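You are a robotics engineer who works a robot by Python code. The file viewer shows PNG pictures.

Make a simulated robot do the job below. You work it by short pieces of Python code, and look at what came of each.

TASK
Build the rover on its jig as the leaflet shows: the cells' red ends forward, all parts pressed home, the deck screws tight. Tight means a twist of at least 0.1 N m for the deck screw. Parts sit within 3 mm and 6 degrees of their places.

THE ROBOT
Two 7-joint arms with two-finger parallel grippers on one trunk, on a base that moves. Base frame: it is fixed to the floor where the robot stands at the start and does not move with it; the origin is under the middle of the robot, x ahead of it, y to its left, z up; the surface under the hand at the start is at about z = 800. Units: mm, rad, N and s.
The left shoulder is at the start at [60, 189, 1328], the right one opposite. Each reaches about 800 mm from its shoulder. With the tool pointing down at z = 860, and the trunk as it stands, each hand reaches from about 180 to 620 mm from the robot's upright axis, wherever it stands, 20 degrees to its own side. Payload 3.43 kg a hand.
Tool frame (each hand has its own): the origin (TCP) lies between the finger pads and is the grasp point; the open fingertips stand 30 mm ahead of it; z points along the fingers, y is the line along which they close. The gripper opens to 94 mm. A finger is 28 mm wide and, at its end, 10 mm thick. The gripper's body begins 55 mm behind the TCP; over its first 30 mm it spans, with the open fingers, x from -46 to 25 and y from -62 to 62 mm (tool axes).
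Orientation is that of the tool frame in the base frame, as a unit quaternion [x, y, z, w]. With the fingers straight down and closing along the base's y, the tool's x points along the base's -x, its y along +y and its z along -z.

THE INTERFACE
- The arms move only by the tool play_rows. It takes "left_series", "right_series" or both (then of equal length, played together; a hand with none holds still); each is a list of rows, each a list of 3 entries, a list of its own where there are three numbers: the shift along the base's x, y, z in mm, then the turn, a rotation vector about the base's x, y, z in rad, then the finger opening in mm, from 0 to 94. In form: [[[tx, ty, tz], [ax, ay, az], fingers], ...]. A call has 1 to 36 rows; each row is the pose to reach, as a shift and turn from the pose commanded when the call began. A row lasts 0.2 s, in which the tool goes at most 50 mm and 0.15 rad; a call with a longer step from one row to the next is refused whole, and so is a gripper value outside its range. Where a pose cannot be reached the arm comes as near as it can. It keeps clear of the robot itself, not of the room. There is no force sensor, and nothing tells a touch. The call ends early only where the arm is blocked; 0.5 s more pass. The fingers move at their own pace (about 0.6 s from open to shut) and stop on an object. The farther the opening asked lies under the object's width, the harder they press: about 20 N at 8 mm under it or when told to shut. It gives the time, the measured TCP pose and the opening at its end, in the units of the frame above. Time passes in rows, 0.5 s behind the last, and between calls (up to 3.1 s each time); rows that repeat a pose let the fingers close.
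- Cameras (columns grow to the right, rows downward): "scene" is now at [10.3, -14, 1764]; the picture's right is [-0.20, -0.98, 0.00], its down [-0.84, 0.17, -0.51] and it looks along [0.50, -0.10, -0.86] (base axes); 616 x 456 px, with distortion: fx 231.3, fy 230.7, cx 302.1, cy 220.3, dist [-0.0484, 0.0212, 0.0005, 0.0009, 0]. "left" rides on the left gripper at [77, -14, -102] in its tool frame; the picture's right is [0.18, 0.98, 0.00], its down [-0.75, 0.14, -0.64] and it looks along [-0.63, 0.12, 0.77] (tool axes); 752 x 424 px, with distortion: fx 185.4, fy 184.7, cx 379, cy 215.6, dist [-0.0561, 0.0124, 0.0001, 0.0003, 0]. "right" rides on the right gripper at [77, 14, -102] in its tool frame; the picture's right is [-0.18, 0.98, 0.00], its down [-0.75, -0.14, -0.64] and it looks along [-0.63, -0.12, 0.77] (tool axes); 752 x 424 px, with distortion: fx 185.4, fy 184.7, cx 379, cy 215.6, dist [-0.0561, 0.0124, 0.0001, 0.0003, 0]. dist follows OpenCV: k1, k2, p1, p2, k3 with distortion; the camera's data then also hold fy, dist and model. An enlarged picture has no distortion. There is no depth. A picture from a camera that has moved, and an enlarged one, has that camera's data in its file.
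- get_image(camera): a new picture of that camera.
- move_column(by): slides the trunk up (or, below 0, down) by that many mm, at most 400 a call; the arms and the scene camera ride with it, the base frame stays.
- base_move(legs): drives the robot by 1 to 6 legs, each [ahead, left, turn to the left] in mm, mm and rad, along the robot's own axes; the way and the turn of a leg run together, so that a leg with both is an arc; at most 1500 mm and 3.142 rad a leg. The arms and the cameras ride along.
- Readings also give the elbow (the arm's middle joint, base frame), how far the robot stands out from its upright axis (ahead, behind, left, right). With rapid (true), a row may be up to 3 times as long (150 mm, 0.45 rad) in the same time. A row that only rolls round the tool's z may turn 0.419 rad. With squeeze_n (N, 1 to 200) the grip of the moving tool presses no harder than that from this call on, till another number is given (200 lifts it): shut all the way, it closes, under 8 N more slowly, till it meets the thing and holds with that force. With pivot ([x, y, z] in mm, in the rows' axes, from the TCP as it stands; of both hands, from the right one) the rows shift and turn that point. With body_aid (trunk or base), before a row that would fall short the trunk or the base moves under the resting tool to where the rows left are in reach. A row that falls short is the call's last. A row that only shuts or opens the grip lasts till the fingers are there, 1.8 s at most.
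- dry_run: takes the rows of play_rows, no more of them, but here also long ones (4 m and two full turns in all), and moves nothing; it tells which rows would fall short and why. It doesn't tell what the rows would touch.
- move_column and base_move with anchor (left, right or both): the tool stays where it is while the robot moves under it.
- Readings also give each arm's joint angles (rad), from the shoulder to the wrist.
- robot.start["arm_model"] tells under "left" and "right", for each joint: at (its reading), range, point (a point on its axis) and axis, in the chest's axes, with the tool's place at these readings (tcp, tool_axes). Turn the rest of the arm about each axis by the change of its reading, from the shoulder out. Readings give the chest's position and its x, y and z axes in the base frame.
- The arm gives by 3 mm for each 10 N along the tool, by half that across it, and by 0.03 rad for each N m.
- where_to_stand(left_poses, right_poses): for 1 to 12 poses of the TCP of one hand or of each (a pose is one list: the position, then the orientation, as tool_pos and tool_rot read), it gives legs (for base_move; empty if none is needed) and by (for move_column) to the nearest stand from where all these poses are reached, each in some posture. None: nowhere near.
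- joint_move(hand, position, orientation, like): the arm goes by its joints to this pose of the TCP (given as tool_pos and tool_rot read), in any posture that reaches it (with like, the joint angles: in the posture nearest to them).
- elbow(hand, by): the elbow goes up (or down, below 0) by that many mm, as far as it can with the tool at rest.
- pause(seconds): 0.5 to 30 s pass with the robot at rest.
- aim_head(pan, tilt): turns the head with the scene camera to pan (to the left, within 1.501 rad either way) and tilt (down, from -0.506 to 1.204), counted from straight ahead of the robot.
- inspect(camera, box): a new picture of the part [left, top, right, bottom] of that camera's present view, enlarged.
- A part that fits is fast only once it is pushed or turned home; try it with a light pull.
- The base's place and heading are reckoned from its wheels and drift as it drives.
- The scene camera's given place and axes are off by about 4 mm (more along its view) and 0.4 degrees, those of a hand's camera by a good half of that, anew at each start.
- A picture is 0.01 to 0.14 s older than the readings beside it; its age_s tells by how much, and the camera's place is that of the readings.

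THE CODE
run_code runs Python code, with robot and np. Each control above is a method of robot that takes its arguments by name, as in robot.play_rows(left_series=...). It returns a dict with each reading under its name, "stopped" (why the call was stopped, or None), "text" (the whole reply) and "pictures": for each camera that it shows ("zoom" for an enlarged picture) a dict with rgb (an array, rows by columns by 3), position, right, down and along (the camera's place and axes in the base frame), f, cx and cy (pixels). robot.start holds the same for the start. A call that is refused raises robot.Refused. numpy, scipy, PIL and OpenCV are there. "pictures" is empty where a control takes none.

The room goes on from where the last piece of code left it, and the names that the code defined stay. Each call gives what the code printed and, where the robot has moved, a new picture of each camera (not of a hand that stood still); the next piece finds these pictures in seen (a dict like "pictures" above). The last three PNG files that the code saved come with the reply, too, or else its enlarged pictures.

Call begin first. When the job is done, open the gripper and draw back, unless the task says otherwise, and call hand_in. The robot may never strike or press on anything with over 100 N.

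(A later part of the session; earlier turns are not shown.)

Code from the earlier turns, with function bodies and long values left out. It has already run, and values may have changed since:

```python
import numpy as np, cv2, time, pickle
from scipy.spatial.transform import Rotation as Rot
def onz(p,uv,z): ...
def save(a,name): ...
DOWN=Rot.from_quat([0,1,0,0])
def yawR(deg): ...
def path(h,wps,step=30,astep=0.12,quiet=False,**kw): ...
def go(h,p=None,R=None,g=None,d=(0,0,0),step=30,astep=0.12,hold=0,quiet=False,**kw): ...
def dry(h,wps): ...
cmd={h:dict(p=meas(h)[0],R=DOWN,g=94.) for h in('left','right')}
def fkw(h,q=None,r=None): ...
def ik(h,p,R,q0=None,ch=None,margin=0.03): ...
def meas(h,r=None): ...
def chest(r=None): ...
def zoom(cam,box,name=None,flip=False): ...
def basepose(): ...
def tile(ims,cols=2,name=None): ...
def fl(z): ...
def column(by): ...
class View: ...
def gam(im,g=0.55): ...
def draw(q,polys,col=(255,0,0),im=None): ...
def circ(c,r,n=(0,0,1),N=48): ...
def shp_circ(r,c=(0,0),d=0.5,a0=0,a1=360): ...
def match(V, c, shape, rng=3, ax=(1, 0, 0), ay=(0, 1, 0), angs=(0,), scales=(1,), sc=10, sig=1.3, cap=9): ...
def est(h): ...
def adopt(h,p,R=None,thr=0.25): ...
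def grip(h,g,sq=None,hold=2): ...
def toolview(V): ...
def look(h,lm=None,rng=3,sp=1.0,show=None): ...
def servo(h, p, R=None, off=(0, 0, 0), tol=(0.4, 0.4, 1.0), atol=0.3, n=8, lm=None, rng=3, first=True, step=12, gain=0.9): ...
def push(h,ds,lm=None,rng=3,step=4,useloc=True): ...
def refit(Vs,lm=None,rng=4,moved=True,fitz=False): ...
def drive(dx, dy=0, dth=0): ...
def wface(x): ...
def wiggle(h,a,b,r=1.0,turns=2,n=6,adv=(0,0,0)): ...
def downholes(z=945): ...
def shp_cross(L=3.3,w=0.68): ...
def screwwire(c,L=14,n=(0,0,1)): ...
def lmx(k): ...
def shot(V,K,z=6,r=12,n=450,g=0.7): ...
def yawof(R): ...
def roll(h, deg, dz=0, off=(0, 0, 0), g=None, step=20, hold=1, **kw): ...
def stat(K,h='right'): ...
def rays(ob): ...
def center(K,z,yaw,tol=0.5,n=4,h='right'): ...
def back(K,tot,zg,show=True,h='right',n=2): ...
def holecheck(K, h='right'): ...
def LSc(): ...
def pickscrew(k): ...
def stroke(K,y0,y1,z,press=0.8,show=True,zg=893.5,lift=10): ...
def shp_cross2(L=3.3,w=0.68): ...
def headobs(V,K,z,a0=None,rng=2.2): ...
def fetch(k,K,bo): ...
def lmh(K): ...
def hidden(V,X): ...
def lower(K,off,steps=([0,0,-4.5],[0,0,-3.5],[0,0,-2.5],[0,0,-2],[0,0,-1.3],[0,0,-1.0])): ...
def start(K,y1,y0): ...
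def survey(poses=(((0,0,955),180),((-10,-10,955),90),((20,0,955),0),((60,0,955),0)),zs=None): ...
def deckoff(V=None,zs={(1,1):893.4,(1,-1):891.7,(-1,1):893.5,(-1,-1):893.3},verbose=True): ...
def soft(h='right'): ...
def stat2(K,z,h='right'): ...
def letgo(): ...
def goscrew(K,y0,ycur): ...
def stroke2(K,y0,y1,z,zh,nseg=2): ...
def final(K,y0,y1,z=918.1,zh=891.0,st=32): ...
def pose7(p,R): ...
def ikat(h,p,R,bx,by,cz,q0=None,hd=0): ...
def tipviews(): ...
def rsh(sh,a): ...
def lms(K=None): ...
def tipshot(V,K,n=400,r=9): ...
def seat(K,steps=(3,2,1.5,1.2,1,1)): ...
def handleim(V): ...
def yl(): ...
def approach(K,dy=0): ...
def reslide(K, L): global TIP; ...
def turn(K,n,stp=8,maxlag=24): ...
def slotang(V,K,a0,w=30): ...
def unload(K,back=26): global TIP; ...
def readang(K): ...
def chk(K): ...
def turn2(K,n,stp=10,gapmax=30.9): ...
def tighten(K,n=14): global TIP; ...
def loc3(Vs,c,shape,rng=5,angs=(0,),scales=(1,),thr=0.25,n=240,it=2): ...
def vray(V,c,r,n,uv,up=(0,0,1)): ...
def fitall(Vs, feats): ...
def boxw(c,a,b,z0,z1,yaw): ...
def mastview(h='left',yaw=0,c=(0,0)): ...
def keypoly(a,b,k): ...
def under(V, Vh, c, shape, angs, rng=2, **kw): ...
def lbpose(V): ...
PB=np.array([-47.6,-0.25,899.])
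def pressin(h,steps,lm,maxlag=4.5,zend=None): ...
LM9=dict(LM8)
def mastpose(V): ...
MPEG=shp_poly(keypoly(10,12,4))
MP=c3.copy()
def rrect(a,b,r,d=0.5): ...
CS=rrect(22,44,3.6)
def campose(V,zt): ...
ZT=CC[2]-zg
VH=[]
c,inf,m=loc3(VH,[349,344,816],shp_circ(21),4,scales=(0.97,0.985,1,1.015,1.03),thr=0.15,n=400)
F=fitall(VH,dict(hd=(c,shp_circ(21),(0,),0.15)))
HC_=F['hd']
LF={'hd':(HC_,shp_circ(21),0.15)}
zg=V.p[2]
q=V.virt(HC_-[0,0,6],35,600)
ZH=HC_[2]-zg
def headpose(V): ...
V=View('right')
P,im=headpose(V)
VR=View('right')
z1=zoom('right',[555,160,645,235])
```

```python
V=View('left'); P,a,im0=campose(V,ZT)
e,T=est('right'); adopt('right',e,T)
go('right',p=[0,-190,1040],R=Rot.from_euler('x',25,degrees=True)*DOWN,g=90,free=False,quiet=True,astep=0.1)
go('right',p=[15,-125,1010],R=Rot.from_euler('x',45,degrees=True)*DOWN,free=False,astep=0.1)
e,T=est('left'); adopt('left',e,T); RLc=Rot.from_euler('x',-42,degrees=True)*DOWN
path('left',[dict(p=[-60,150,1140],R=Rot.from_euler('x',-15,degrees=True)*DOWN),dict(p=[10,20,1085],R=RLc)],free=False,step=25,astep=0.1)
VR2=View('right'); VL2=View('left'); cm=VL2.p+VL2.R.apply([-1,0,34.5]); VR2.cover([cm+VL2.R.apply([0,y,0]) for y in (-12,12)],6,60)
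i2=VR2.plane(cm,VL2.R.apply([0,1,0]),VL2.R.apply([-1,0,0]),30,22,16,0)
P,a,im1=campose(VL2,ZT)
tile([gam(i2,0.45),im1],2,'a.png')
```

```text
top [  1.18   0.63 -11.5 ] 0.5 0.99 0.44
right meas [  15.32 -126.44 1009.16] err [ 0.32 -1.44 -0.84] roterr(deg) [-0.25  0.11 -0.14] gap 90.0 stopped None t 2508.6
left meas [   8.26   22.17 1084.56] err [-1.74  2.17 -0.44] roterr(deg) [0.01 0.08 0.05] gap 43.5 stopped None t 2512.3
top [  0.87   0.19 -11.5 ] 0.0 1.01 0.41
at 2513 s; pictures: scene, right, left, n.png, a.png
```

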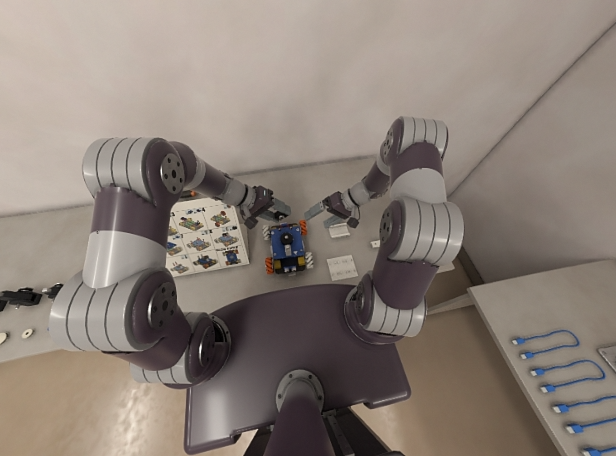

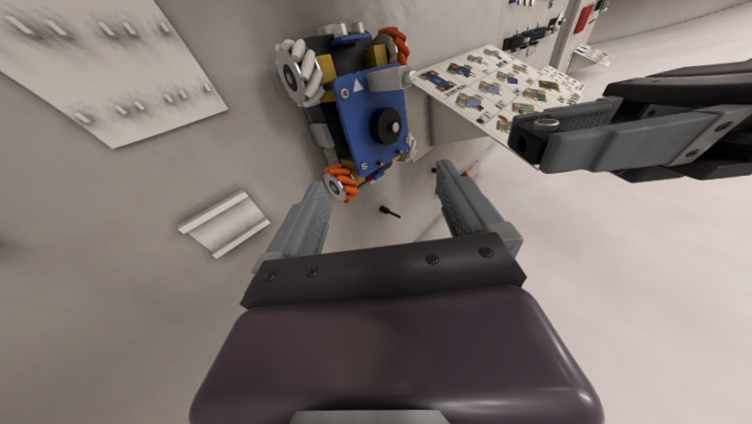

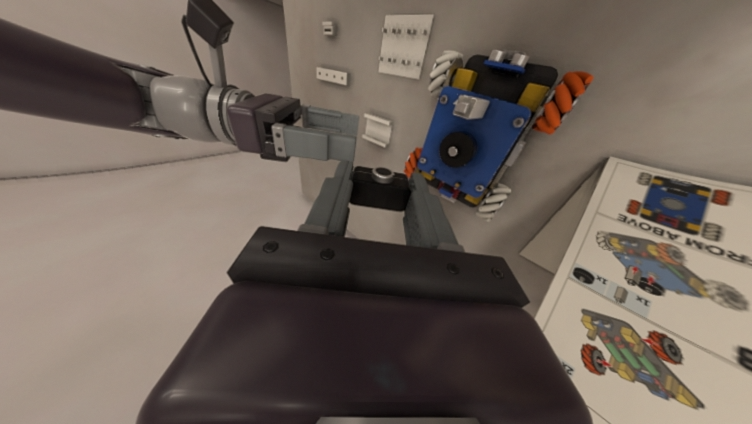

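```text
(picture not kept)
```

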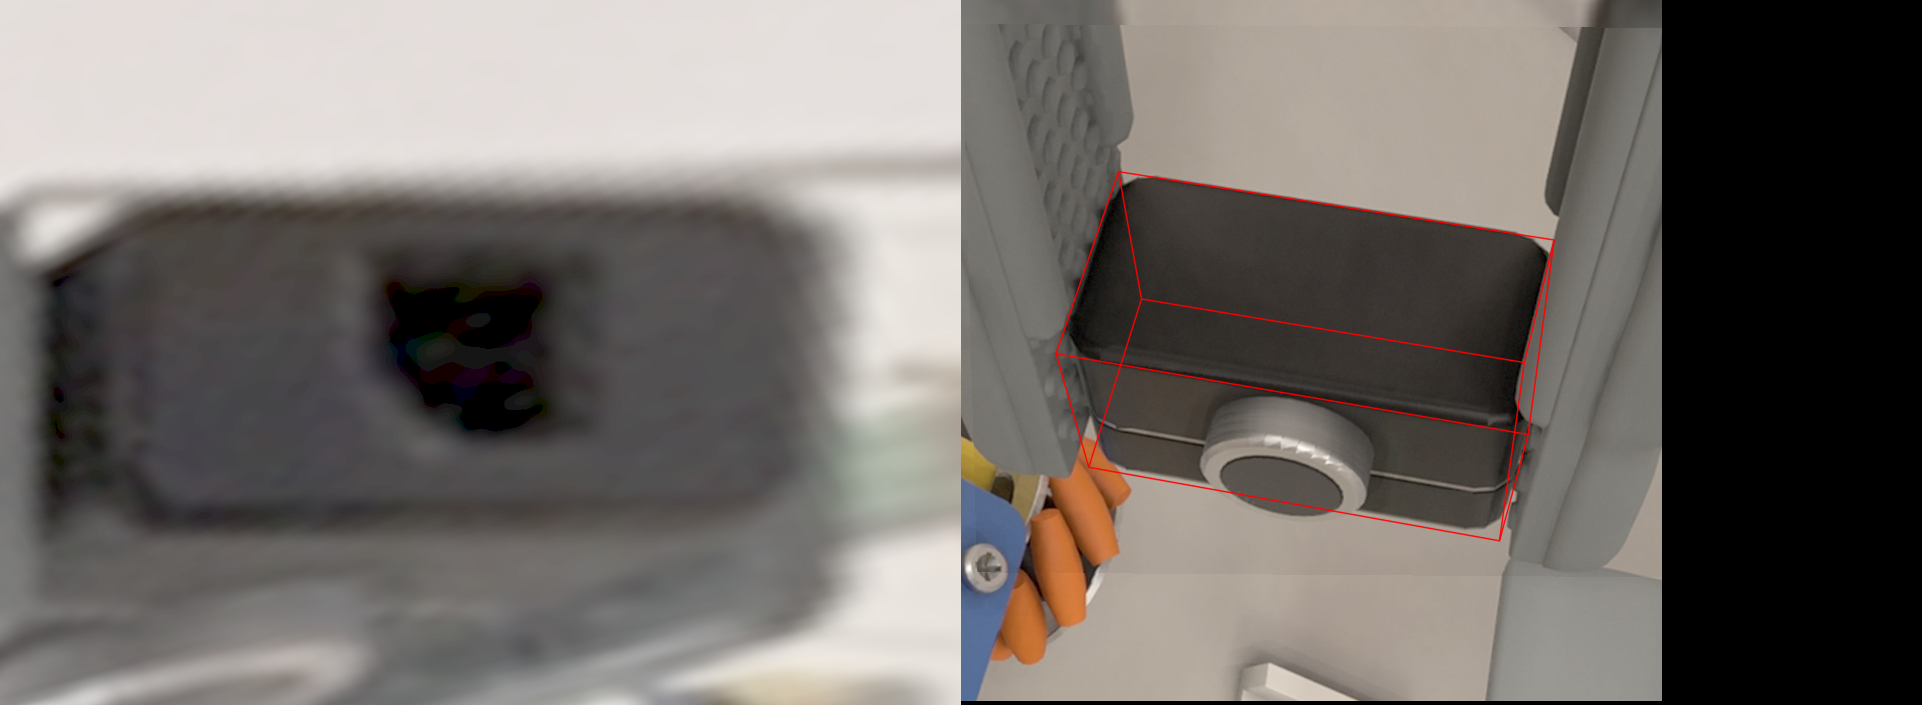

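```python
go('right',p=[-30,-250,1080],R=DOWN,free=False,astep=0.1)
go('left',p=[-20,10,1030],R=DOWN,free=False,astep=0.1,step=20)
V=View('left'); LMc={k:v for k,v in LM9.items() if k!='mpeg'}; refit([V],lm=LM9,rng=10)
go('left',p=[10,14,1015],R=DOWN,free=False,quiet=True); V2=View('left'); refit([V,V2],lm=LM9,rng=3)
P,a,s_,sc,im=match(V2,MP,MPEG,2,angs=np.arange(-2,2.1,0.25)); print(P,a,sc)
PM=np.array([-47.55,-0.28,948.5])
e,T=est('left'); adopt('left',e,T)
go('left',p=PM+[-1,0,50],R=DOWN,free=False,quiet=True)
LMm={k:v for k,v in LM9.items() if k not in ('mpeg','spin','aL','aR')}
V=servo('left',PM+[0,0,3],DOWN,off=(-1.0,0.2,34.5),lm=LMm,tol=(0.35,0.35,1),atol=0.35)
P,a,im1=campose(V,ZT); V.cover([PM-[0,0,15]],6,80); q=V.virt(PM,35,700)
tile([im1,draw(q,boxw(PB,20,20,886.9,939,0),im=gam(q,0.7))],2,'a.png')
```

```text
right meas [ -30.64 -249.74 1077.16] err [-0.64  0.26 -2.84] roterr(deg) [ 0.09 -0.24 -0.17] gap 90.0 stopped None t 2515.4
left meas [ -22.1    10.73 1028.76] err [-2.1   0.73 -1.24] roterr(deg) [ 0.08 -0.35 -0.06] gap 43.5 stopped None t 2517.8
refit yaw 0.51 t [-1.39  1.67  0.  ] res [0.05 0.09 0.14 0.1  0.16] [['tri', 'S-11', 'S-1-1', 'spin', 'mpeg']]
refit yaw 0.07 t [0.55 0.   0.  ] res [0.07 0.1  0.17 0.11 0.18 0.12 0.1  0.12 0.08 0.17 0.15] [['tri', 'S-11', 'S-1-1', 'spin', 'mpeg'], ['tri', 'S1-1', 'S-11', 'S-1-1', 'spin', 'mpeg']]
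[-47.57  -0.36 947.39] -0.5 0.5345181226730347
servo 7 err [-0.15  0.03 -0.06] rot [-0.1   0.12 -0.08] tcp [-48.63  -0.39 985.94] loc {'tri': 0.66, 'S-11': 0.54, 'S-1-1': 0.53, 'S11': 0.35} gap 43.5
top [  0.67   0.16 -11.5 ] 0.0 1.01 0.37
at 2529 s; pictures: scene, right, left, n.png, a.png
```

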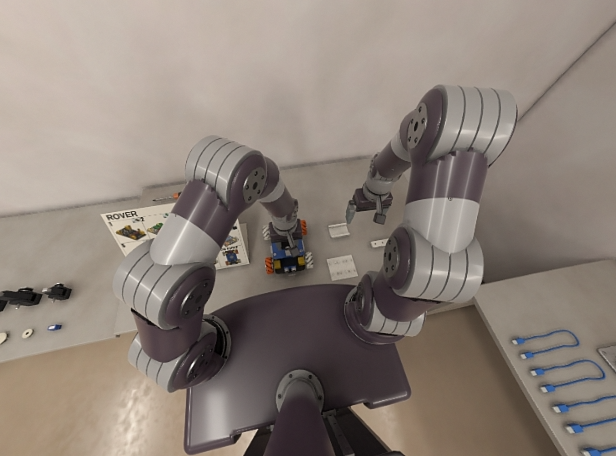

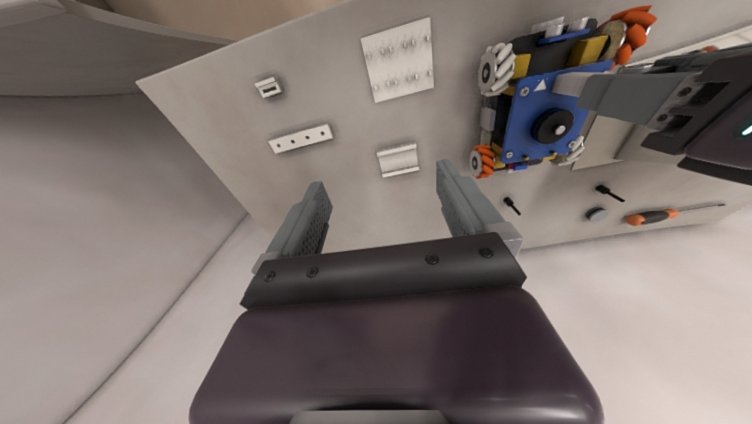

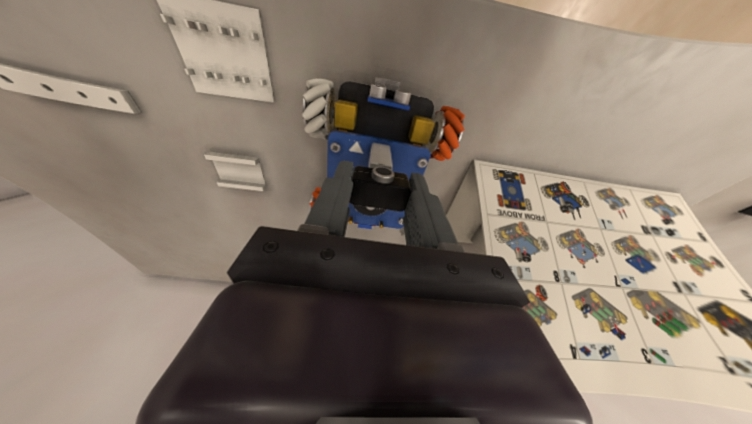

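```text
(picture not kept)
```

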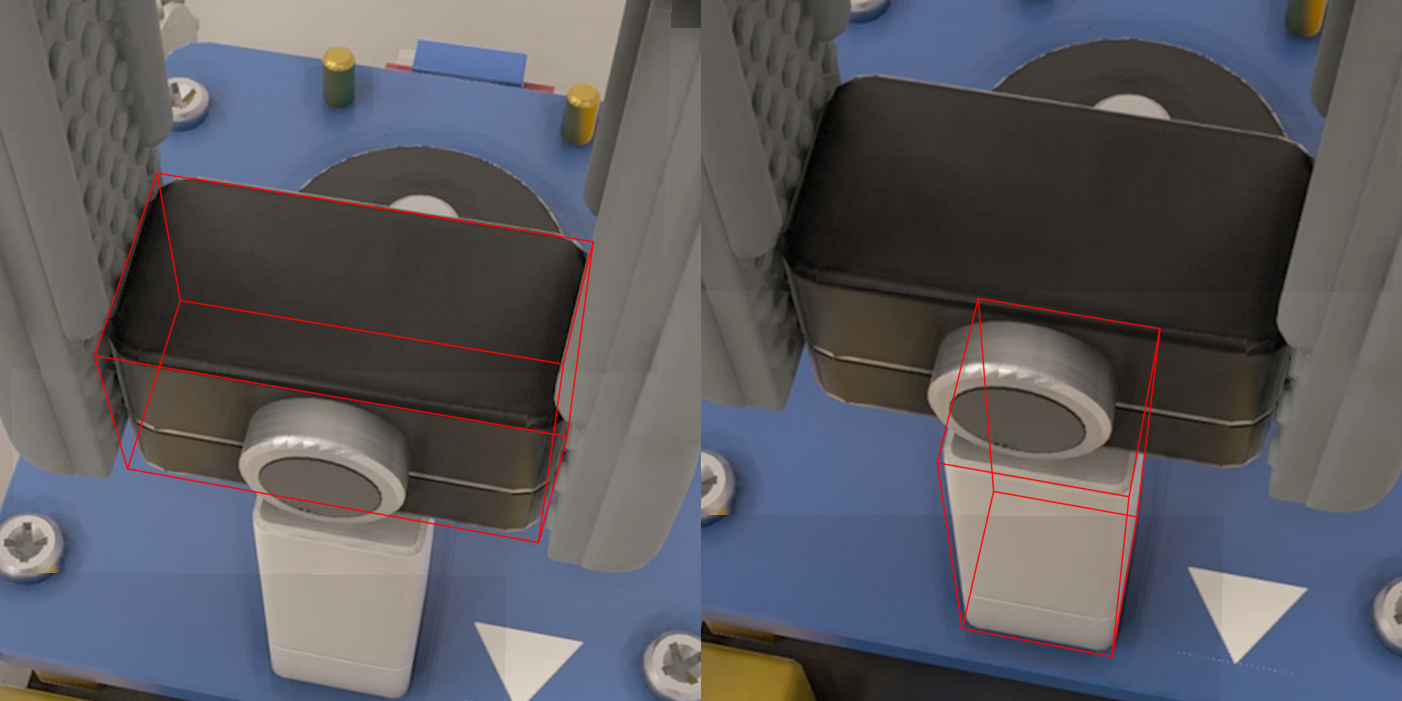

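```python
import inspect as _i
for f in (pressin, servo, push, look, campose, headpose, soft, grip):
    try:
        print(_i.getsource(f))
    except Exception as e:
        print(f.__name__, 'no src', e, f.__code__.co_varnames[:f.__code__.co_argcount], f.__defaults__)
print(est('left'))
print(LMm.keys(), LM9.keys())
```

```text
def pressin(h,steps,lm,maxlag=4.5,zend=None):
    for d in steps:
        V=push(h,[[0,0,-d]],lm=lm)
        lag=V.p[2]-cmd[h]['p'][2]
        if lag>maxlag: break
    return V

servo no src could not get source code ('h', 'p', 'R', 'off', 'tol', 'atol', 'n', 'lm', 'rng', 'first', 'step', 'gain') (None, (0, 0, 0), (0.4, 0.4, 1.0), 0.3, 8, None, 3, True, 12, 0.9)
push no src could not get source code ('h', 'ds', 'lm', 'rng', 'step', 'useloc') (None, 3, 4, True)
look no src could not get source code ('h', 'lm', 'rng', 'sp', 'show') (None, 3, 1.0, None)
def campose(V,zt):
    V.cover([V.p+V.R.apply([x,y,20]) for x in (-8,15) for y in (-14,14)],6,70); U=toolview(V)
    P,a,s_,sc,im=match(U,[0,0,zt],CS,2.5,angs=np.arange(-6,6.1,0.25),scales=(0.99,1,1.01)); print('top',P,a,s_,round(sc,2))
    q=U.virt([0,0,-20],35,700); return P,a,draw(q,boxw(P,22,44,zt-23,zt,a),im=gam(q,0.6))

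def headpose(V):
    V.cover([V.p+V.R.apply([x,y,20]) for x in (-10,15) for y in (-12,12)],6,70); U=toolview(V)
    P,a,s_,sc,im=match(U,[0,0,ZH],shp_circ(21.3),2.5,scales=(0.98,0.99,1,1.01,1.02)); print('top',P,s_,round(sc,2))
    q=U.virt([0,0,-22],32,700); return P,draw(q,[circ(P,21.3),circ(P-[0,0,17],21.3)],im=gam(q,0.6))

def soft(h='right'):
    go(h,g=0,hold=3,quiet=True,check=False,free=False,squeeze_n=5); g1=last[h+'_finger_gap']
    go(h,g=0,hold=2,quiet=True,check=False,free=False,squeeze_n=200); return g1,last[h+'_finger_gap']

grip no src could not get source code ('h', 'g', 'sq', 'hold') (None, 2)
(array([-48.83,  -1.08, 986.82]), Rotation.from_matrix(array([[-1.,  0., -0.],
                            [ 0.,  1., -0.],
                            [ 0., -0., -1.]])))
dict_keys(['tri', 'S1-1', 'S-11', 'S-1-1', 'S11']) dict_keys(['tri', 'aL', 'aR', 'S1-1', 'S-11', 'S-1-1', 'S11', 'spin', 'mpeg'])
at 2530 s; pictures: scene
```

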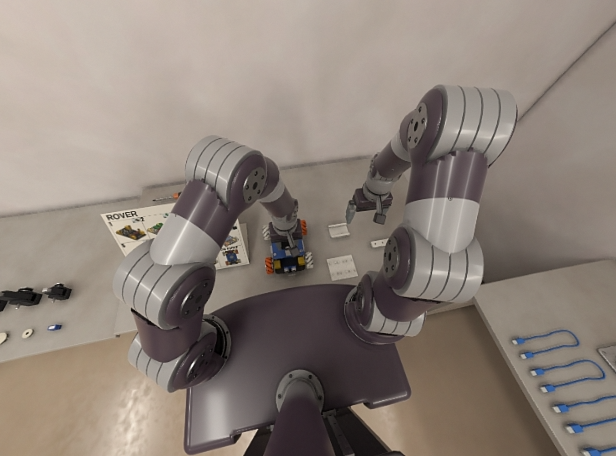

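```python
V=look('left',lm=LMm)
print(V.p, V.gap, cmd['left']['p'])
V=pressin('left',(3.5,2.5,2.5),LMm)
print(V.p, V.gap, cmd['left']['p'])
P,a,im=campose(V,11.5)
save(im,'a.png') if False else None
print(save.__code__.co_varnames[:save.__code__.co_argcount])
```

```text
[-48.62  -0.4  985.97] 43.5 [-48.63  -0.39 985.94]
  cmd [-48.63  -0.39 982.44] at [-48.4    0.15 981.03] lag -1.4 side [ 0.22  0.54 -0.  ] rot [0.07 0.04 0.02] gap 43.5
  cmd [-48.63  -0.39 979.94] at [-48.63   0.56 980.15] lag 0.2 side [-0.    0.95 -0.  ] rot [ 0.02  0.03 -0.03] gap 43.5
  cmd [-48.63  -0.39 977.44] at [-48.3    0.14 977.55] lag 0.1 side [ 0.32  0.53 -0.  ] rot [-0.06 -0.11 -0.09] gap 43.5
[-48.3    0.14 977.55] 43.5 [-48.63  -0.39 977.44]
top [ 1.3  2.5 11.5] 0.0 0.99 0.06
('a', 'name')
at 2534 s; pictures: scene, left, n.png
```

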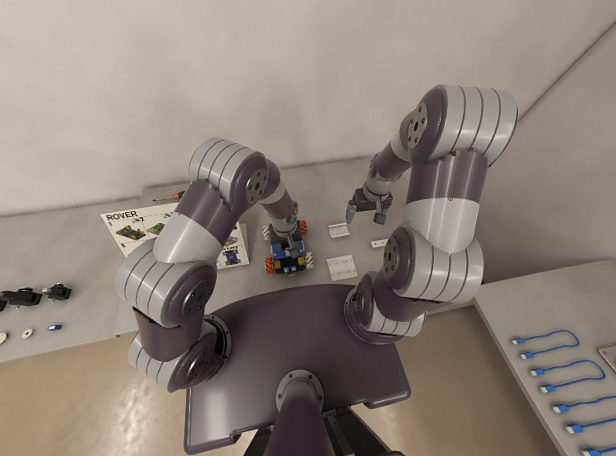

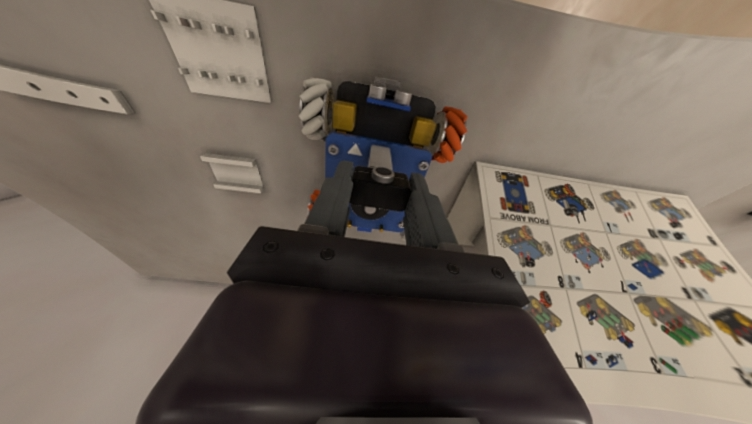

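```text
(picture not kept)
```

```python
V=pressin('left',(2,2,1.5,1.5,1.5,1.5,1.5),LMm)
print(V.p, V.gap, cmd['left']['p'])
q=V.virt(V.p+[0,0,-30],50,700)
save(gam(q,0.6),'a.png')
```

```text
cmd [-48.63  -0.39 975.44] at [-48.14  -0.52 974.65] lag -0.8 side [ 0.48 -0.13 -0.  ] rot [-0.   -0.01 -0.03] gap 43.5
  cmd [-48.63  -0.39 973.44] at [-47.89  -0.37 972.84] lag -0.6 side [ 0.73  0.02 -0.  ] rot [ 0.06  0.06 -0.06] gap 43.5
  cmd [-48.63  -0.39 971.94] at [-47.89  -0.29 973.09] lag 1.2 side [ 0.74  0.1  -0.  ] rot [ 0.02 -0.1  -0.1 ] gap 43.5
  cmd [-48.63  -0.39 970.44] at [-47.77  -0.47 973.09] lag 2.7 side [ 0.86 -0.08 -0.  ] rot [ 0.14 -0.01 -0.09] gap 43.5
  cmd [-48.63  -0.39 968.94] at [-47.91  -0.31 973.04] lag 4.1 side [ 0.71  0.08 -0.  ] rot [ 0.05 -0.15 -0.08] gap 43.5
  cmd [-48.63  -0.39 967.44] at [-47.98  -0.2  973.05] lag 5.6 side [ 0.65  0.19 -0.  ] rot [-0.02 -0.22 -0.08] gap 43.5
[-47.98  -0.2  973.05] 43.5 [-48.63  -0.39 967.44]
at 2540 s; pictures: scene, left, n.png, a.png
```

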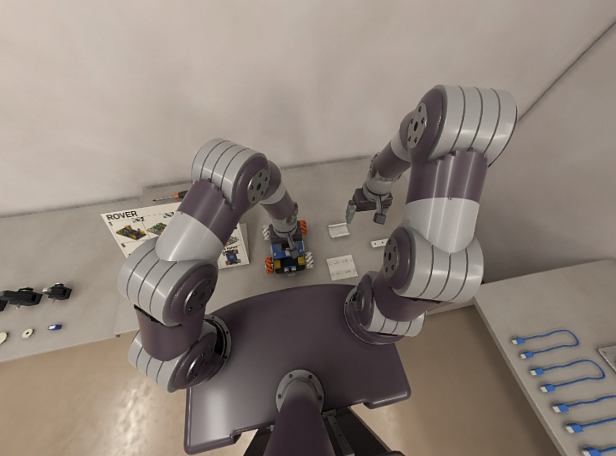

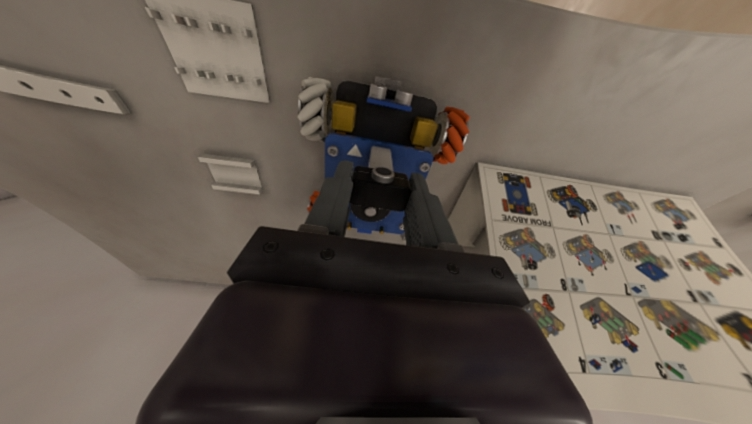

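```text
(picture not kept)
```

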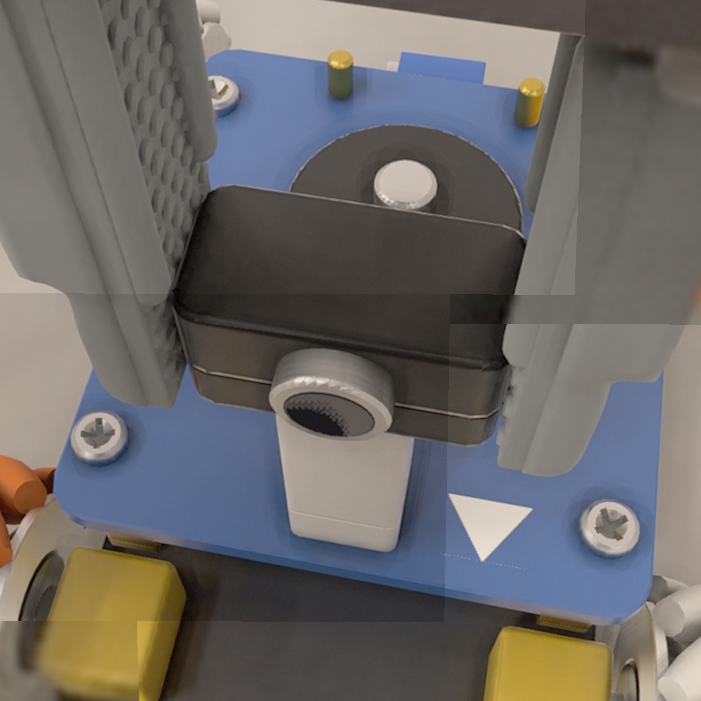

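```python
go('left',d=[0.5,0,5.0],step=4,free=False,quiet=True)
V=look('left',lm=LMm); print(V.p,V.gap)
grip('left',62)
go('left',d=[0,0,35],step=12,free=False)
V=look('left',lm=LMm); print(V.p,V.gap)
V.cover([[-47.5+x,y,955] for x in (-15,15) for y in (-20,20)],6,70)
P,a,s_,sc,im=match(V,[-47.6,-0.2,962.5],CS,3,angs=np.arange(-6,6.1,0.5),scales=(0.98,0.99,1,1.01,1.02)); print(P,a,s_,sc)
q=V.virt([-47.5,0,945],50,800)
save(draw(q,boxw(P,22,44,939.5,962.5,a),im=gam(q,0.6)),'a.png')
```

```text
[-47.8   -0.11 973.04] 43.5
left gap 61.6
left meas [ -49.45   -0.58 1008.96] err [-1.33 -0.19  1.52] roterr(deg) [ 0.11 -0.01 -0.09] gap 61.6 stopped None t 2542.8
[ -47.4     0.65 1007.98] 61.6
[-47.96  -0.67 962.5 ] 0.0 0.99 0.5043199062347412
at 2543 s; pictures: scene, left, n.png, a.png
```

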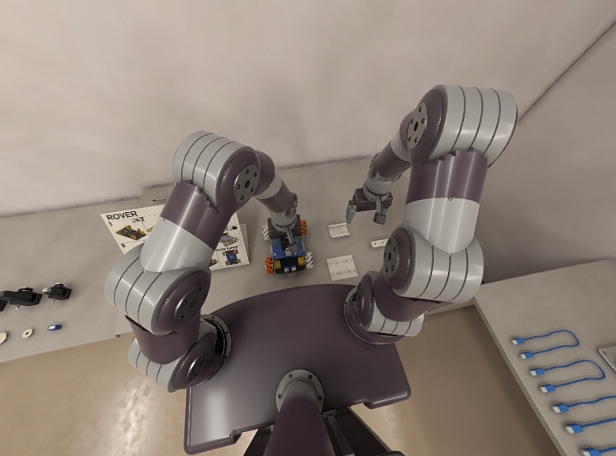

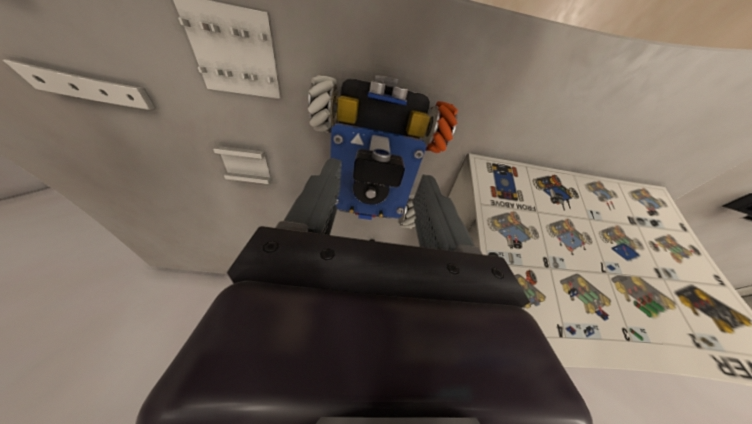

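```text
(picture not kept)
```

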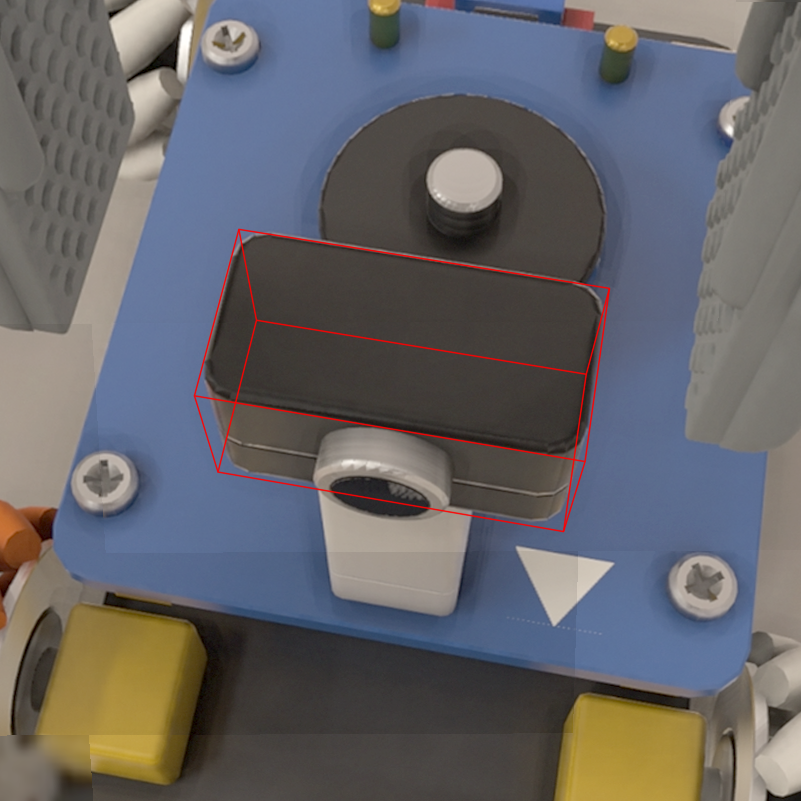

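```python
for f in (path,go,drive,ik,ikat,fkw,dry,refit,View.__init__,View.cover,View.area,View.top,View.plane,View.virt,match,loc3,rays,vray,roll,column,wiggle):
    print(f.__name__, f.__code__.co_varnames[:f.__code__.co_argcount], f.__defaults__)
go('left',d=[0,0,60],g=90,step=30,free=False)
print(basepose(), chest())
```

```text
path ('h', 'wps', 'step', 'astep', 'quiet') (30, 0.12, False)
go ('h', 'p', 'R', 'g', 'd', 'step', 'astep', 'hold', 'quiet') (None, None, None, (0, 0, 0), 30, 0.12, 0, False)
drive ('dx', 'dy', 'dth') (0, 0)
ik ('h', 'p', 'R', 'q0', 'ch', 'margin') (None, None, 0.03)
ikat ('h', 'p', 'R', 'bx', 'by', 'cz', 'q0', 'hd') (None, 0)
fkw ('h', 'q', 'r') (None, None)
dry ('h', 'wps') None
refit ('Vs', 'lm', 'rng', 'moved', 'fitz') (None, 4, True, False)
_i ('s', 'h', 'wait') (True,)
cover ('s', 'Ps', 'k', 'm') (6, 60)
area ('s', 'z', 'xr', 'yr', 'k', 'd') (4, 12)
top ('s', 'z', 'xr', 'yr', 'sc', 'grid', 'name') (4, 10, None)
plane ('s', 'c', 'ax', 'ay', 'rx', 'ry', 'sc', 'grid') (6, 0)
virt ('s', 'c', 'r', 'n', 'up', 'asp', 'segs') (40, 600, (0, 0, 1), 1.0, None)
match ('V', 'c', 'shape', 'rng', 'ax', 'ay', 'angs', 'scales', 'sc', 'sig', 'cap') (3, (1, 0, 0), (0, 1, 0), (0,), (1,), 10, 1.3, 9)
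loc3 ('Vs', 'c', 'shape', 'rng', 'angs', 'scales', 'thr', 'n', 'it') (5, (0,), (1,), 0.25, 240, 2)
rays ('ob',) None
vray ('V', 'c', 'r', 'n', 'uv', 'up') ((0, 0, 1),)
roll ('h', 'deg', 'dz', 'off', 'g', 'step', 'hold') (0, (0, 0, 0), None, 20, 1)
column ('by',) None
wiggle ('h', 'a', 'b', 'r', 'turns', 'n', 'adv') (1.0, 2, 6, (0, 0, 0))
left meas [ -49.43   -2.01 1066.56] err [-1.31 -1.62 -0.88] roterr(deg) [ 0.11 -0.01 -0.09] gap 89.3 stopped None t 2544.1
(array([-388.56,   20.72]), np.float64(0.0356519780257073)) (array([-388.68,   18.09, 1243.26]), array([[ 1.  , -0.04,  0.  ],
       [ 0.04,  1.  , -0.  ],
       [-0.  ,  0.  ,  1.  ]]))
at 2544 s; pictures: scene, left
```

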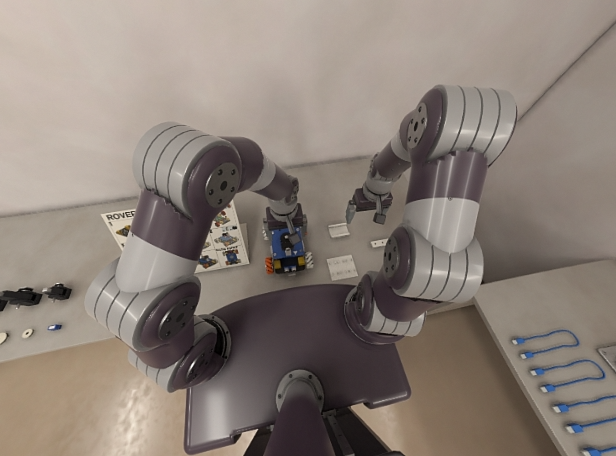

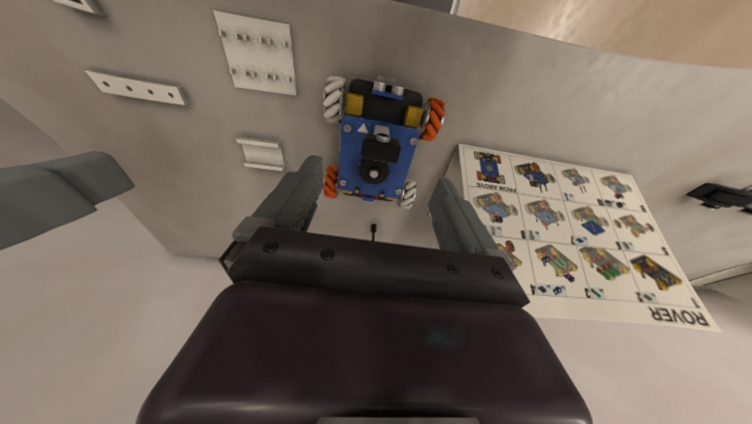

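```python
print(ikat('right',[304,292,832],DOWN,-185,203,1220))
for bx,by in ((-185,203),(-220,203),(-220,150),(-250,200)):
    print(bx,by)
    for nm,p,R in (('head',[304,292,832],DOWN),('headhi',[304,292,1000],DOWN),('mid',[200,-60,900],DOWN),('rover',[6,0,940],DOWN),('roverhi',[6,0,1010],DOWN),('a1',[222,40,840],DOWN),('a2',[227,276,840],yawR(60)),('pin',[52,22,930],DOWN)):
        r=ikat('right',p,R,bx,by,1220)
        print('  ',nm,r)
print(np.round(yawR(60).apply([1,0,0]),2))
```

```text
[ 116.,  194., 1280.],
       [ 169.,  233., 1214.],
       [ 227.,  276., 1045.],
       [ 227.,  276.,  975.]]))
   pin (array([-0.03,  0.19,  0.98,  2.14, -0.  , -0.17,  0.03]), np.float64(0.0), np.float64(0.0), array([[-125.,   17., 1121.],
       [-126.,   17., 1221.],
       [ -96.,   18., 1377.],
       [  63.,   22., 1407.],
       [  83.,   23., 1316.],
       [  52.,   22., 1135.],
       [  52.,   22., 1065.]]))
-220 203
   head (array([-0.54,  1.52,  0.05,  0.74,  0.  ,  0.83,  0.53]), np.float64(0.0), np.float64(0.0), array([[-160.,   17., 1121.],
       [-161.,   17., 1221.],
       [ -24.,   98., 1229.],
       [ 112.,  179., 1194.],
       [ 187.,  223., 1161.],
       [ 304.,  292., 1037.],
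       [ 304.,  292.,  967.]]))
   headhi (array([-0.54,  1.2 , -0.21,  1.22,  0.  ,  0.93,  0.53]), np.float64(0.7), np.float64(0.007), array([[-160.,   17., 1121.],
       [-161.,   17., 1221.],
       [ -33.,   92., 1278.],
       [  97.,  169., 1337.],
       [ 175.,  215., 1314.],
       [ 302.,  291., 1205.],
       [ 303.,  291., 1135.]]))
   mid (array([ 0.21,  0.69,  0.59,  1.6 , -0.  ,  0.27, -0.21]), np.float64(0.0), np.float64(0.0), array([[-160.,   17., 1121.],
       [-160.,   17., 1221.],
       [ -62.,   -4., 1343.],
       [  97.,  -38., 1356.],
       [ 152.,  -50., 1282.],
       [ 200.,  -60., 1105.],
       [ 200.,  -60., 1035.]]))
   rover (array([ 0.1 ,  0.13,  0.98,  2.2 , -0.  , -0.17, -0.1 ]), np.float64(0.0), np.float64(0.0), array([[-160.,   17., 1121.],
       [-161.,   17., 1221.],
       [-140.,   15., 1378.],
       [  17.,   -1., 1417.],
       [  36.,   -3., 1326.],
       [   6.,    0., 1145.],
       [   6.,    0., 1075.]]))
   roverhi (array([ 0.1 , -0.09,  0.76,  2.39,  0.  ,  0.08, -0.1 ]), np.float64(0.0), np.float64(0.0), array([[-160.,   17., 1121.],
       [-161.,   17., 1221.],
       [-175.,   18., 1379.],
       [ -50.,    6., 1482.],
       [  -9.,    1., 1398.],
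       [   6.,    0., 1215.],
       [   6.,    0., 1145.]]))
   a1 (array([-0.06,  0.91,  0.55,  1.44,  0.  ,  0.23,  0.06]), np.float64(0.0), np.float64(0.0), array([[-160.,   17., 1121.],
       [-161.,   17., 1221.],
       [ -35.,   24., 1318.],
       [ 126.,   34., 1300.],
       [ 180.,   37., 1224.],
       [ 222.,   40., 1045.],
       [ 222.,   40.,  975.]]))
   a2 (array([-0.59,  1.15,  0.33,  1.16,  0.  ,  0.5 , -0.46]), np.float64(0.0), np.float64(0.0), array([[-160.,   17., 1121.],
       [-161.,   17., 1221.],
       [ -40.,   97., 1286.],
       [  94.,  187., 1266.],
       [ 153.,  227., 1206.],
       [ 227.,  276., 1045.],
       [ 227.,  276.,  975.]]))
   pin (array([-0.03,  0.11,  1.08,  1.95,  0.15,  0.  , -0.13]), np.float64(0.0), np.float64(0.0), array([[-160.,   17., 1121.],
       [-161.,   17., 1221.],
       [-144.,   17., 1378.],
       [  17.,   21., 1405.],
       [  52.,   22., 1319.],
       [  52.,   22., 1135.],
       [  52.,   22., 1065.]]))
-220 150
   head (array([-0.62,  1.75, -0.21,  0.65,  0.  ,  0.93,  0.61]), np.float64(4.5), np.float64(0.032), array([[-160.,  -36., 1121.],
       [-161.,  -36., 1221.],
       [ -33.,   54., 1193.],
       [  98.,  146., 1164.],
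       [ 172.,  199., 1143.],
       [ 295.,  286., 1038.],
       [ 297.,  287.,  968.]]))
   headhi (array([-0.62,  1.25, -0.21,  1.11,  0.  ,  0.93,  0.61]), np.float64(6.3), np.float64(0.062), array([[-160.,  -36., 1121.],
       [-161.,  -36., 1221.],
       [ -38.,   51., 1271.],
       [  88.,  140., 1322.],
       [ 163.,  193., 1303.],
       [ 289.,  281., 1203.],
       [ 292.,  284., 1133.]]))
   mid (array([ 0.07,  0.67,  0.6 ,  1.62,  0.  ,  0.25, -0.07]), np.float64(0.0), np.float64(0.0), array([[-160.,  -36., 1121.],
       [-161.,  -36., 1221.],
       [ -62.,  -43., 1345.],
       [ 100.,  -53., 1358.],
       [ 155.,  -57., 1283.],
       [ 200.,  -60., 1105.],
       [ 200.,  -60., 1035.]]))
   rover (array([-0.22,  0.14,  0.97,  2.19, -0.  , -0.16,  0.22]), np.float64(0.0), np.float64(0.0), array([[-160.,  -36., 1121.],
       [-161.,  -36., 1221.],
       [-139.,  -32., 1378.],
       [  15.,    2., 1418.],
       [  35.,    6., 1327.],
       [   6.,    0., 1145.],
       [   6.,    0., 1075.]]))
   roverhi (array([-0.22, -0.07,  0.75,  2.39,  0.01,  0.08,  0.21]), np.float64(0.0), np.float64(0.0), array([[-160.,  -36., 1121.],
       [-161.,  -36., 1221.],
       [-172.,  -39., 1379.],
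       [ -49.,  -12., 1482.],
       [  -9.,   -3., 1398.],
       [   6.,    0., 1215.],
       [   6.,    0., 1145.]]))
   a1 (array([-0.2 ,  0.93,  0.54,  1.42,  0.  ,  0.25,  0.19]), np.float64(0.0), np.float64(0.0), array([[-160.,  -36., 1121.],
       [-161.,  -36., 1221.],
       [ -36.,  -11., 1316.],
       [ 122.,   20., 1298.],
       [ 177.,   31., 1223.],
       [ 222.,   40., 1045.],
       [ 222.,   40.,  975.]]))
   a2 (array([-0.68,  1.27,  0.24,  1.02,  0.  ,  0.62, -0.37]), np.float64(0.0), np.float64(0.0), array([[-160.,  -36., 1121.],
       [-161.,  -36., 1221.],
       [ -43.,   59., 1268.],
       [  82.,  160., 1245.],
       [ 144.,  209., 1195.],
       [ 227.,  276., 1045.],
       [ 227.,  276.,  975.]]))
   pin (array([-0.27,  0.29,  0.86,  2.06, -0.01, -0.07,  0.28]), np.float64(0.0), np.float64(0.0), array([[-160.,  -36., 1121.],
       [-161.,  -36., 1221.],
       [-117.,  -24., 1373.],
       [  36.,   18., 1407.],
       [  64.,   25., 1319.],
       [  52.,   22., 1135.],
       [  52.,   22., 1065.]]))
-250 200
   head (array([-0.51,  1.75, -0.21,  0.65,  0.  ,  0.93,  0.51]), np.float64(4.0), np.float64(0.029), array([[-190.,   14., 1121.],
       [-191.,   14., 1221.],
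       [ -54.,   90., 1193.],
       [  85.,  169., 1165.],
       [ 164.,  213., 1143.],
       [ 295.,  287., 1038.],
       [ 297.,  288.,  968.]]))
   headhi (array([-0.51,  1.25, -0.21,  1.12,  0.  ,  0.93,  0.51]), np.float64(6.1), np.float64(0.059), array([[-190.,   14., 1121.],
       [-191.,   14., 1221.],
       [ -59.,   88., 1271.],
       [  75.,  163., 1322.],
       [ 155.,  208., 1304.],
       [ 288.,  283., 1203.],
       [ 292.,  285., 1133.]]))
   mid (array([ 0.19,  0.77,  0.52,  1.51,  0.  ,  0.35, -0.19]), np.float64(0.0), np.float64(0.0), array([[-190.,   14., 1121.],
       [-191.,   14., 1221.],
       [ -83.,   -7., 1335.],
       [  77.,  -37., 1347.],
       [ 138.,  -48., 1278.],
       [ 200.,  -60., 1105.],
       [ 200.,  -60., 1035.]]))
   rover (array([ 0.07,  0.19,  0.91,  2.13, -0.  , -0.09, -0.07]), np.float64(0.0), np.float64(0.0), array([[-190.,   14., 1121.],
       [-191.,   14., 1221.],
       [-161.,   12., 1376.],
       [  -4.,    1., 1418.],
       [  23.,   -1., 1328.],
       [   6.,    0., 1145.],
       [   6.,    0., 1075.]]))
   roverhi (array([ 0.07, -0.02,  0.73,  2.3 ,  0.  ,  0.14, -0.07]), np.float64(0.0), np.float64(0.0), array([[-190.,   14., 1121.],
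       [-191.,   14., 1221.],
       [-194.,   14., 1379.],
       [ -66.,    5., 1478.],
       [ -19.,    2., 1397.],
       [   6.,    0., 1215.],
       [   6.,    0., 1145.]]))
   a1 (array([-0.06,  0.99,  0.48,  1.35,  0.  ,  0.33,  0.06]), np.float64(0.0), np.float64(0.0), array([[-190.,   14., 1121.],
       [-191.,   14., 1221.],
       [ -58.,   22., 1308.],
       [ 103.,   33., 1290.],
       [ 163.,   36., 1219.],
       [ 222.,   40., 1045.],
       [ 222.,   40.,  975.]]))
   a2 (array([-0.56,  1.25,  0.25,  1.04,  0.  ,  0.6 , -0.49]), np.float64(0.0), np.float64(0.0), array([[-190.,   14., 1121.],
       [-191.,   14., 1221.],
       [ -63.,   94., 1271.],
       [  73.,  179., 1248.],
       [ 139.,  221., 1197.],
       [ 227.,  276., 1045.],
       [ 227.,  276.,  975.]]))
   pin (array([-0.03,  0.31,  0.84,  1.99,  0.15,  0.  , -0.12]), np.float64(0.0), np.float64(0.0), array([[-190.,   14., 1121.],
       [-191.,   14., 1221.],
       [-142.,   15., 1372.],
       [  17.,   21., 1405.],
       [  51.,   22., 1319.],
       [  52.,   22., 1135.],
       [  52.,   22., 1065.]]))
[-0.5  -0.87  0.  ]
at 2544 s; pictures: none, as the robot has not moved
```

```python
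path('left',[dict(p=[-70,10,1150]),dict(p=[-120,240,1185])],free=False)
go('right',p=[-50,-260,1110],free=False)
print(chest()[0], meas('left')[0], meas('right')[0])
```

```text
left meas [-119.91  238.17 1186.66] err [ 0.09 -1.83  1.66] roterr(deg) [-0.    0.   -0.09] gap 89.3 stopped None t 2546.8
right meas [ -50.76 -259.55 1107.86] err [-0.76  0.45 -2.14] roterr(deg) [-0.04 -0.34 -0.06] gap 90.0 stopped None t 2547.8
[-388.19   19.02 1243.46] [-119.89  238.27 1186.56] [ -50.76 -259.55 1107.86]
at 2548 s; pictures: scene, right, left
```

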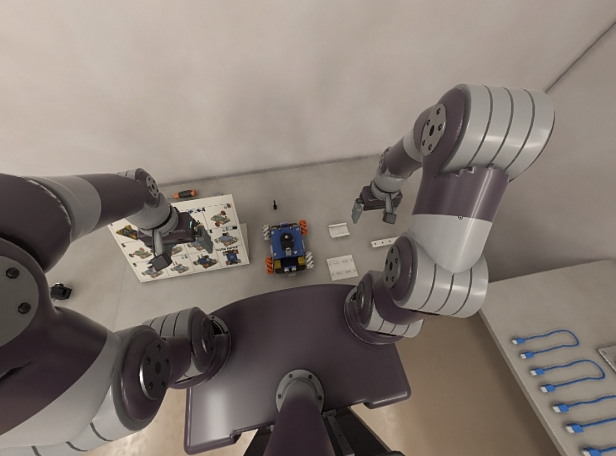

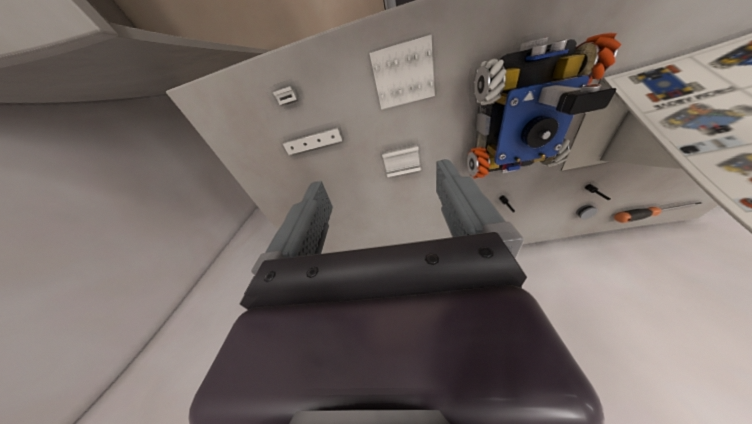

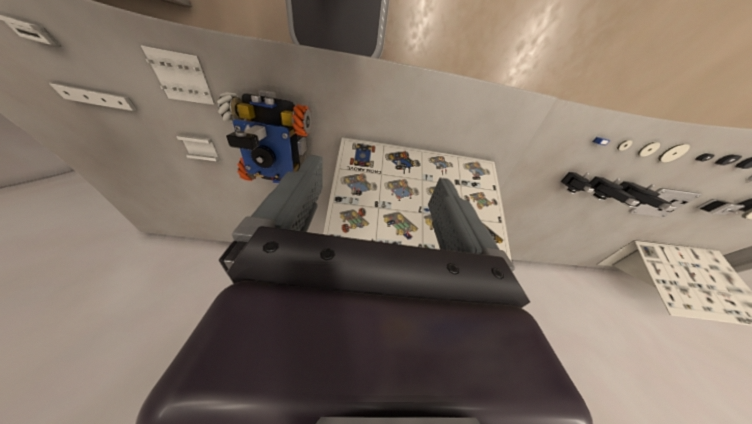

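```python
drive(200,180,0)
print(basepose(), chest()[0], meas('left')[0], meas('right')[0])
go('right',p=[40,-15,1060],R=DOWN,free=False)
LMh={k:v for k,v in LM9.items() if k!='mpeg'}
V=View('right')
refit([V],lm=LMh,rng=10)
print(basepose(), meas('right')[0])
```

```text
drive None (array([-189.14,  197.45]), np.float64(0.04465197802570728)) [  79.16  416.19 1186.86] [ 150.59  -79.84 1107.46]
(array([-189.14,  197.45]), np.float64(0.04465197802570728)) [-189.35  198.41 1243.86] [  79.16  416.19 1186.86] [ 150.59  -79.84 1107.46]
DRY: right hand would fall short: row 5 (row 5: the arm would meet the robot's body; short by 13.0 mm and 0.0 rad; the last pose is in reach with the trunk moved by 150.0 mm; with body_aid the robot looks for a place from which the rows are in reach)
Traceback (most recent call last):
  File "code249", line 3, in <module>
    go('right',p=[40,-15,1060],R=DOWN,free=False)
    ~~^^^^^^^^^^^^^^^^^^^^^^^^^^^^^^^^^^^^^^^^^^^
RuntimeError: dry
at 2550 s; pictures: scene, right, left
```

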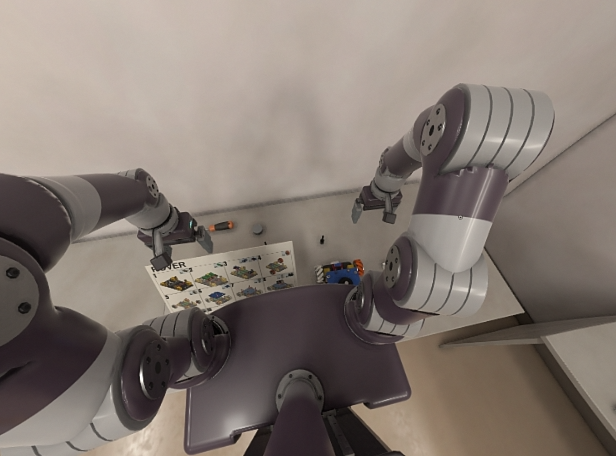

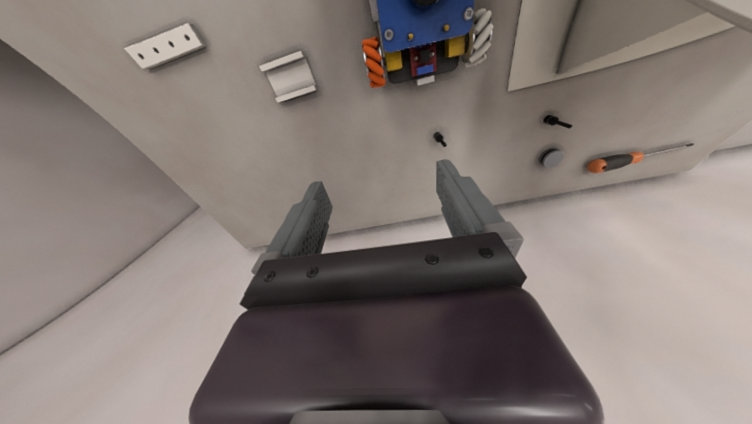

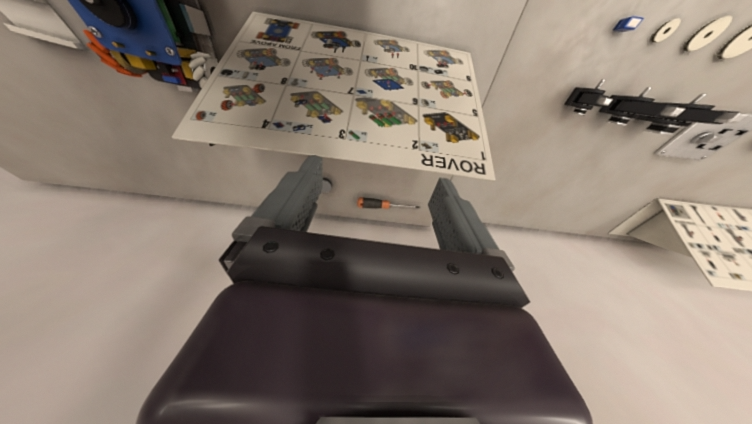

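```python
LMh={k:v for k,v in LM9.items() if k!='mpeg'}
go('right',p=[100,-30,1050],R=DOWN,free=False)
V=View('right')
refit([V],lm=LMh,rng=10)
print(basepose(), meas('right')[0])
```

```text
right meas [  98.56  -31.5  1050.76] err [-1.44 -1.5   0.76] roterr(deg) [-0.25 -0.21 -0.29] gap 90.0 stopped None t 2551.9
refit yaw 0.22 t [-1.06 -0.79 -0.  ] res [0.31 0.26 0.36 0.26 0.03] [['aL', 'aR', 'S1-1', 'S11', 'spin']]
(array([-187.31,  198.97]), np.float64(0.04079575129678492)) [  99.49  -31.09 1050.76]
at 2552 s; pictures: scene, right, n.png
```

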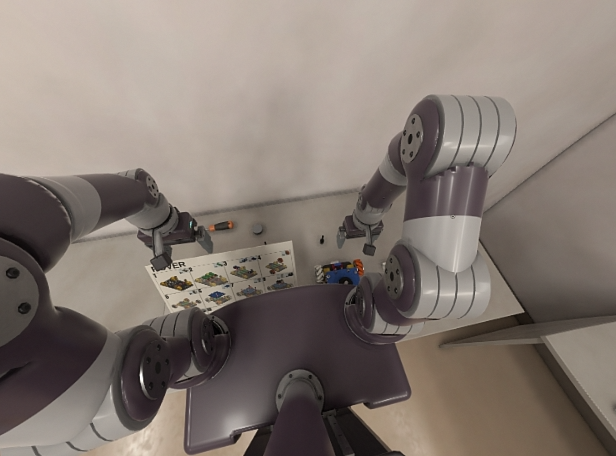

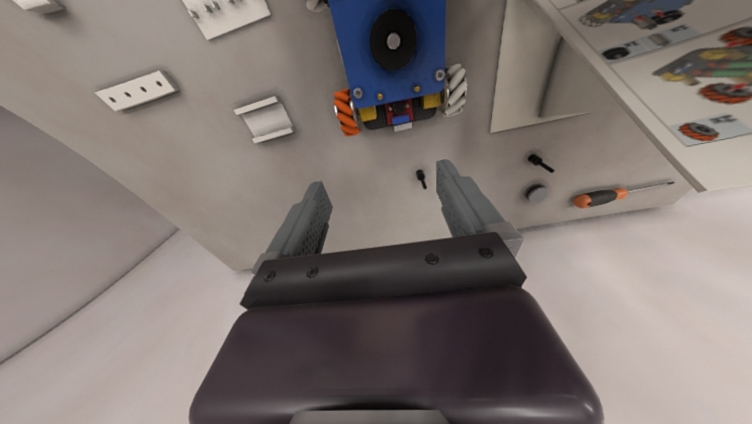

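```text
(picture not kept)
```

```python
path('right',[dict(p=[230,20,1040]),dict(p=[300,140,930])],free=False)
V1=View('right')
V1.cover([[304,292,810],[227,276,810],[227,276,860],[222,40,810],[222,40,860]],6,70)
a=gam(V1.virt([304,292,808],35,600),0.7); b=gam(V1.virt([227,276,835],50,600),0.6); c=gam(V1.virt([222,40,835],50,600),0.6)
save(tile([a,b,c]) if False else np.hstack([np.asarray(x) for x in (a,b,c)]),'a.png')
```

```text
right meas [299.95 138.57 931.66] err [-0.05 -1.43  1.66] roterr(deg) [ 0.01  0.11 -0.29] gap 90.0 stopped None t 2555.2
at 2556 s; pictures: scene, right, n.png, a.png
```

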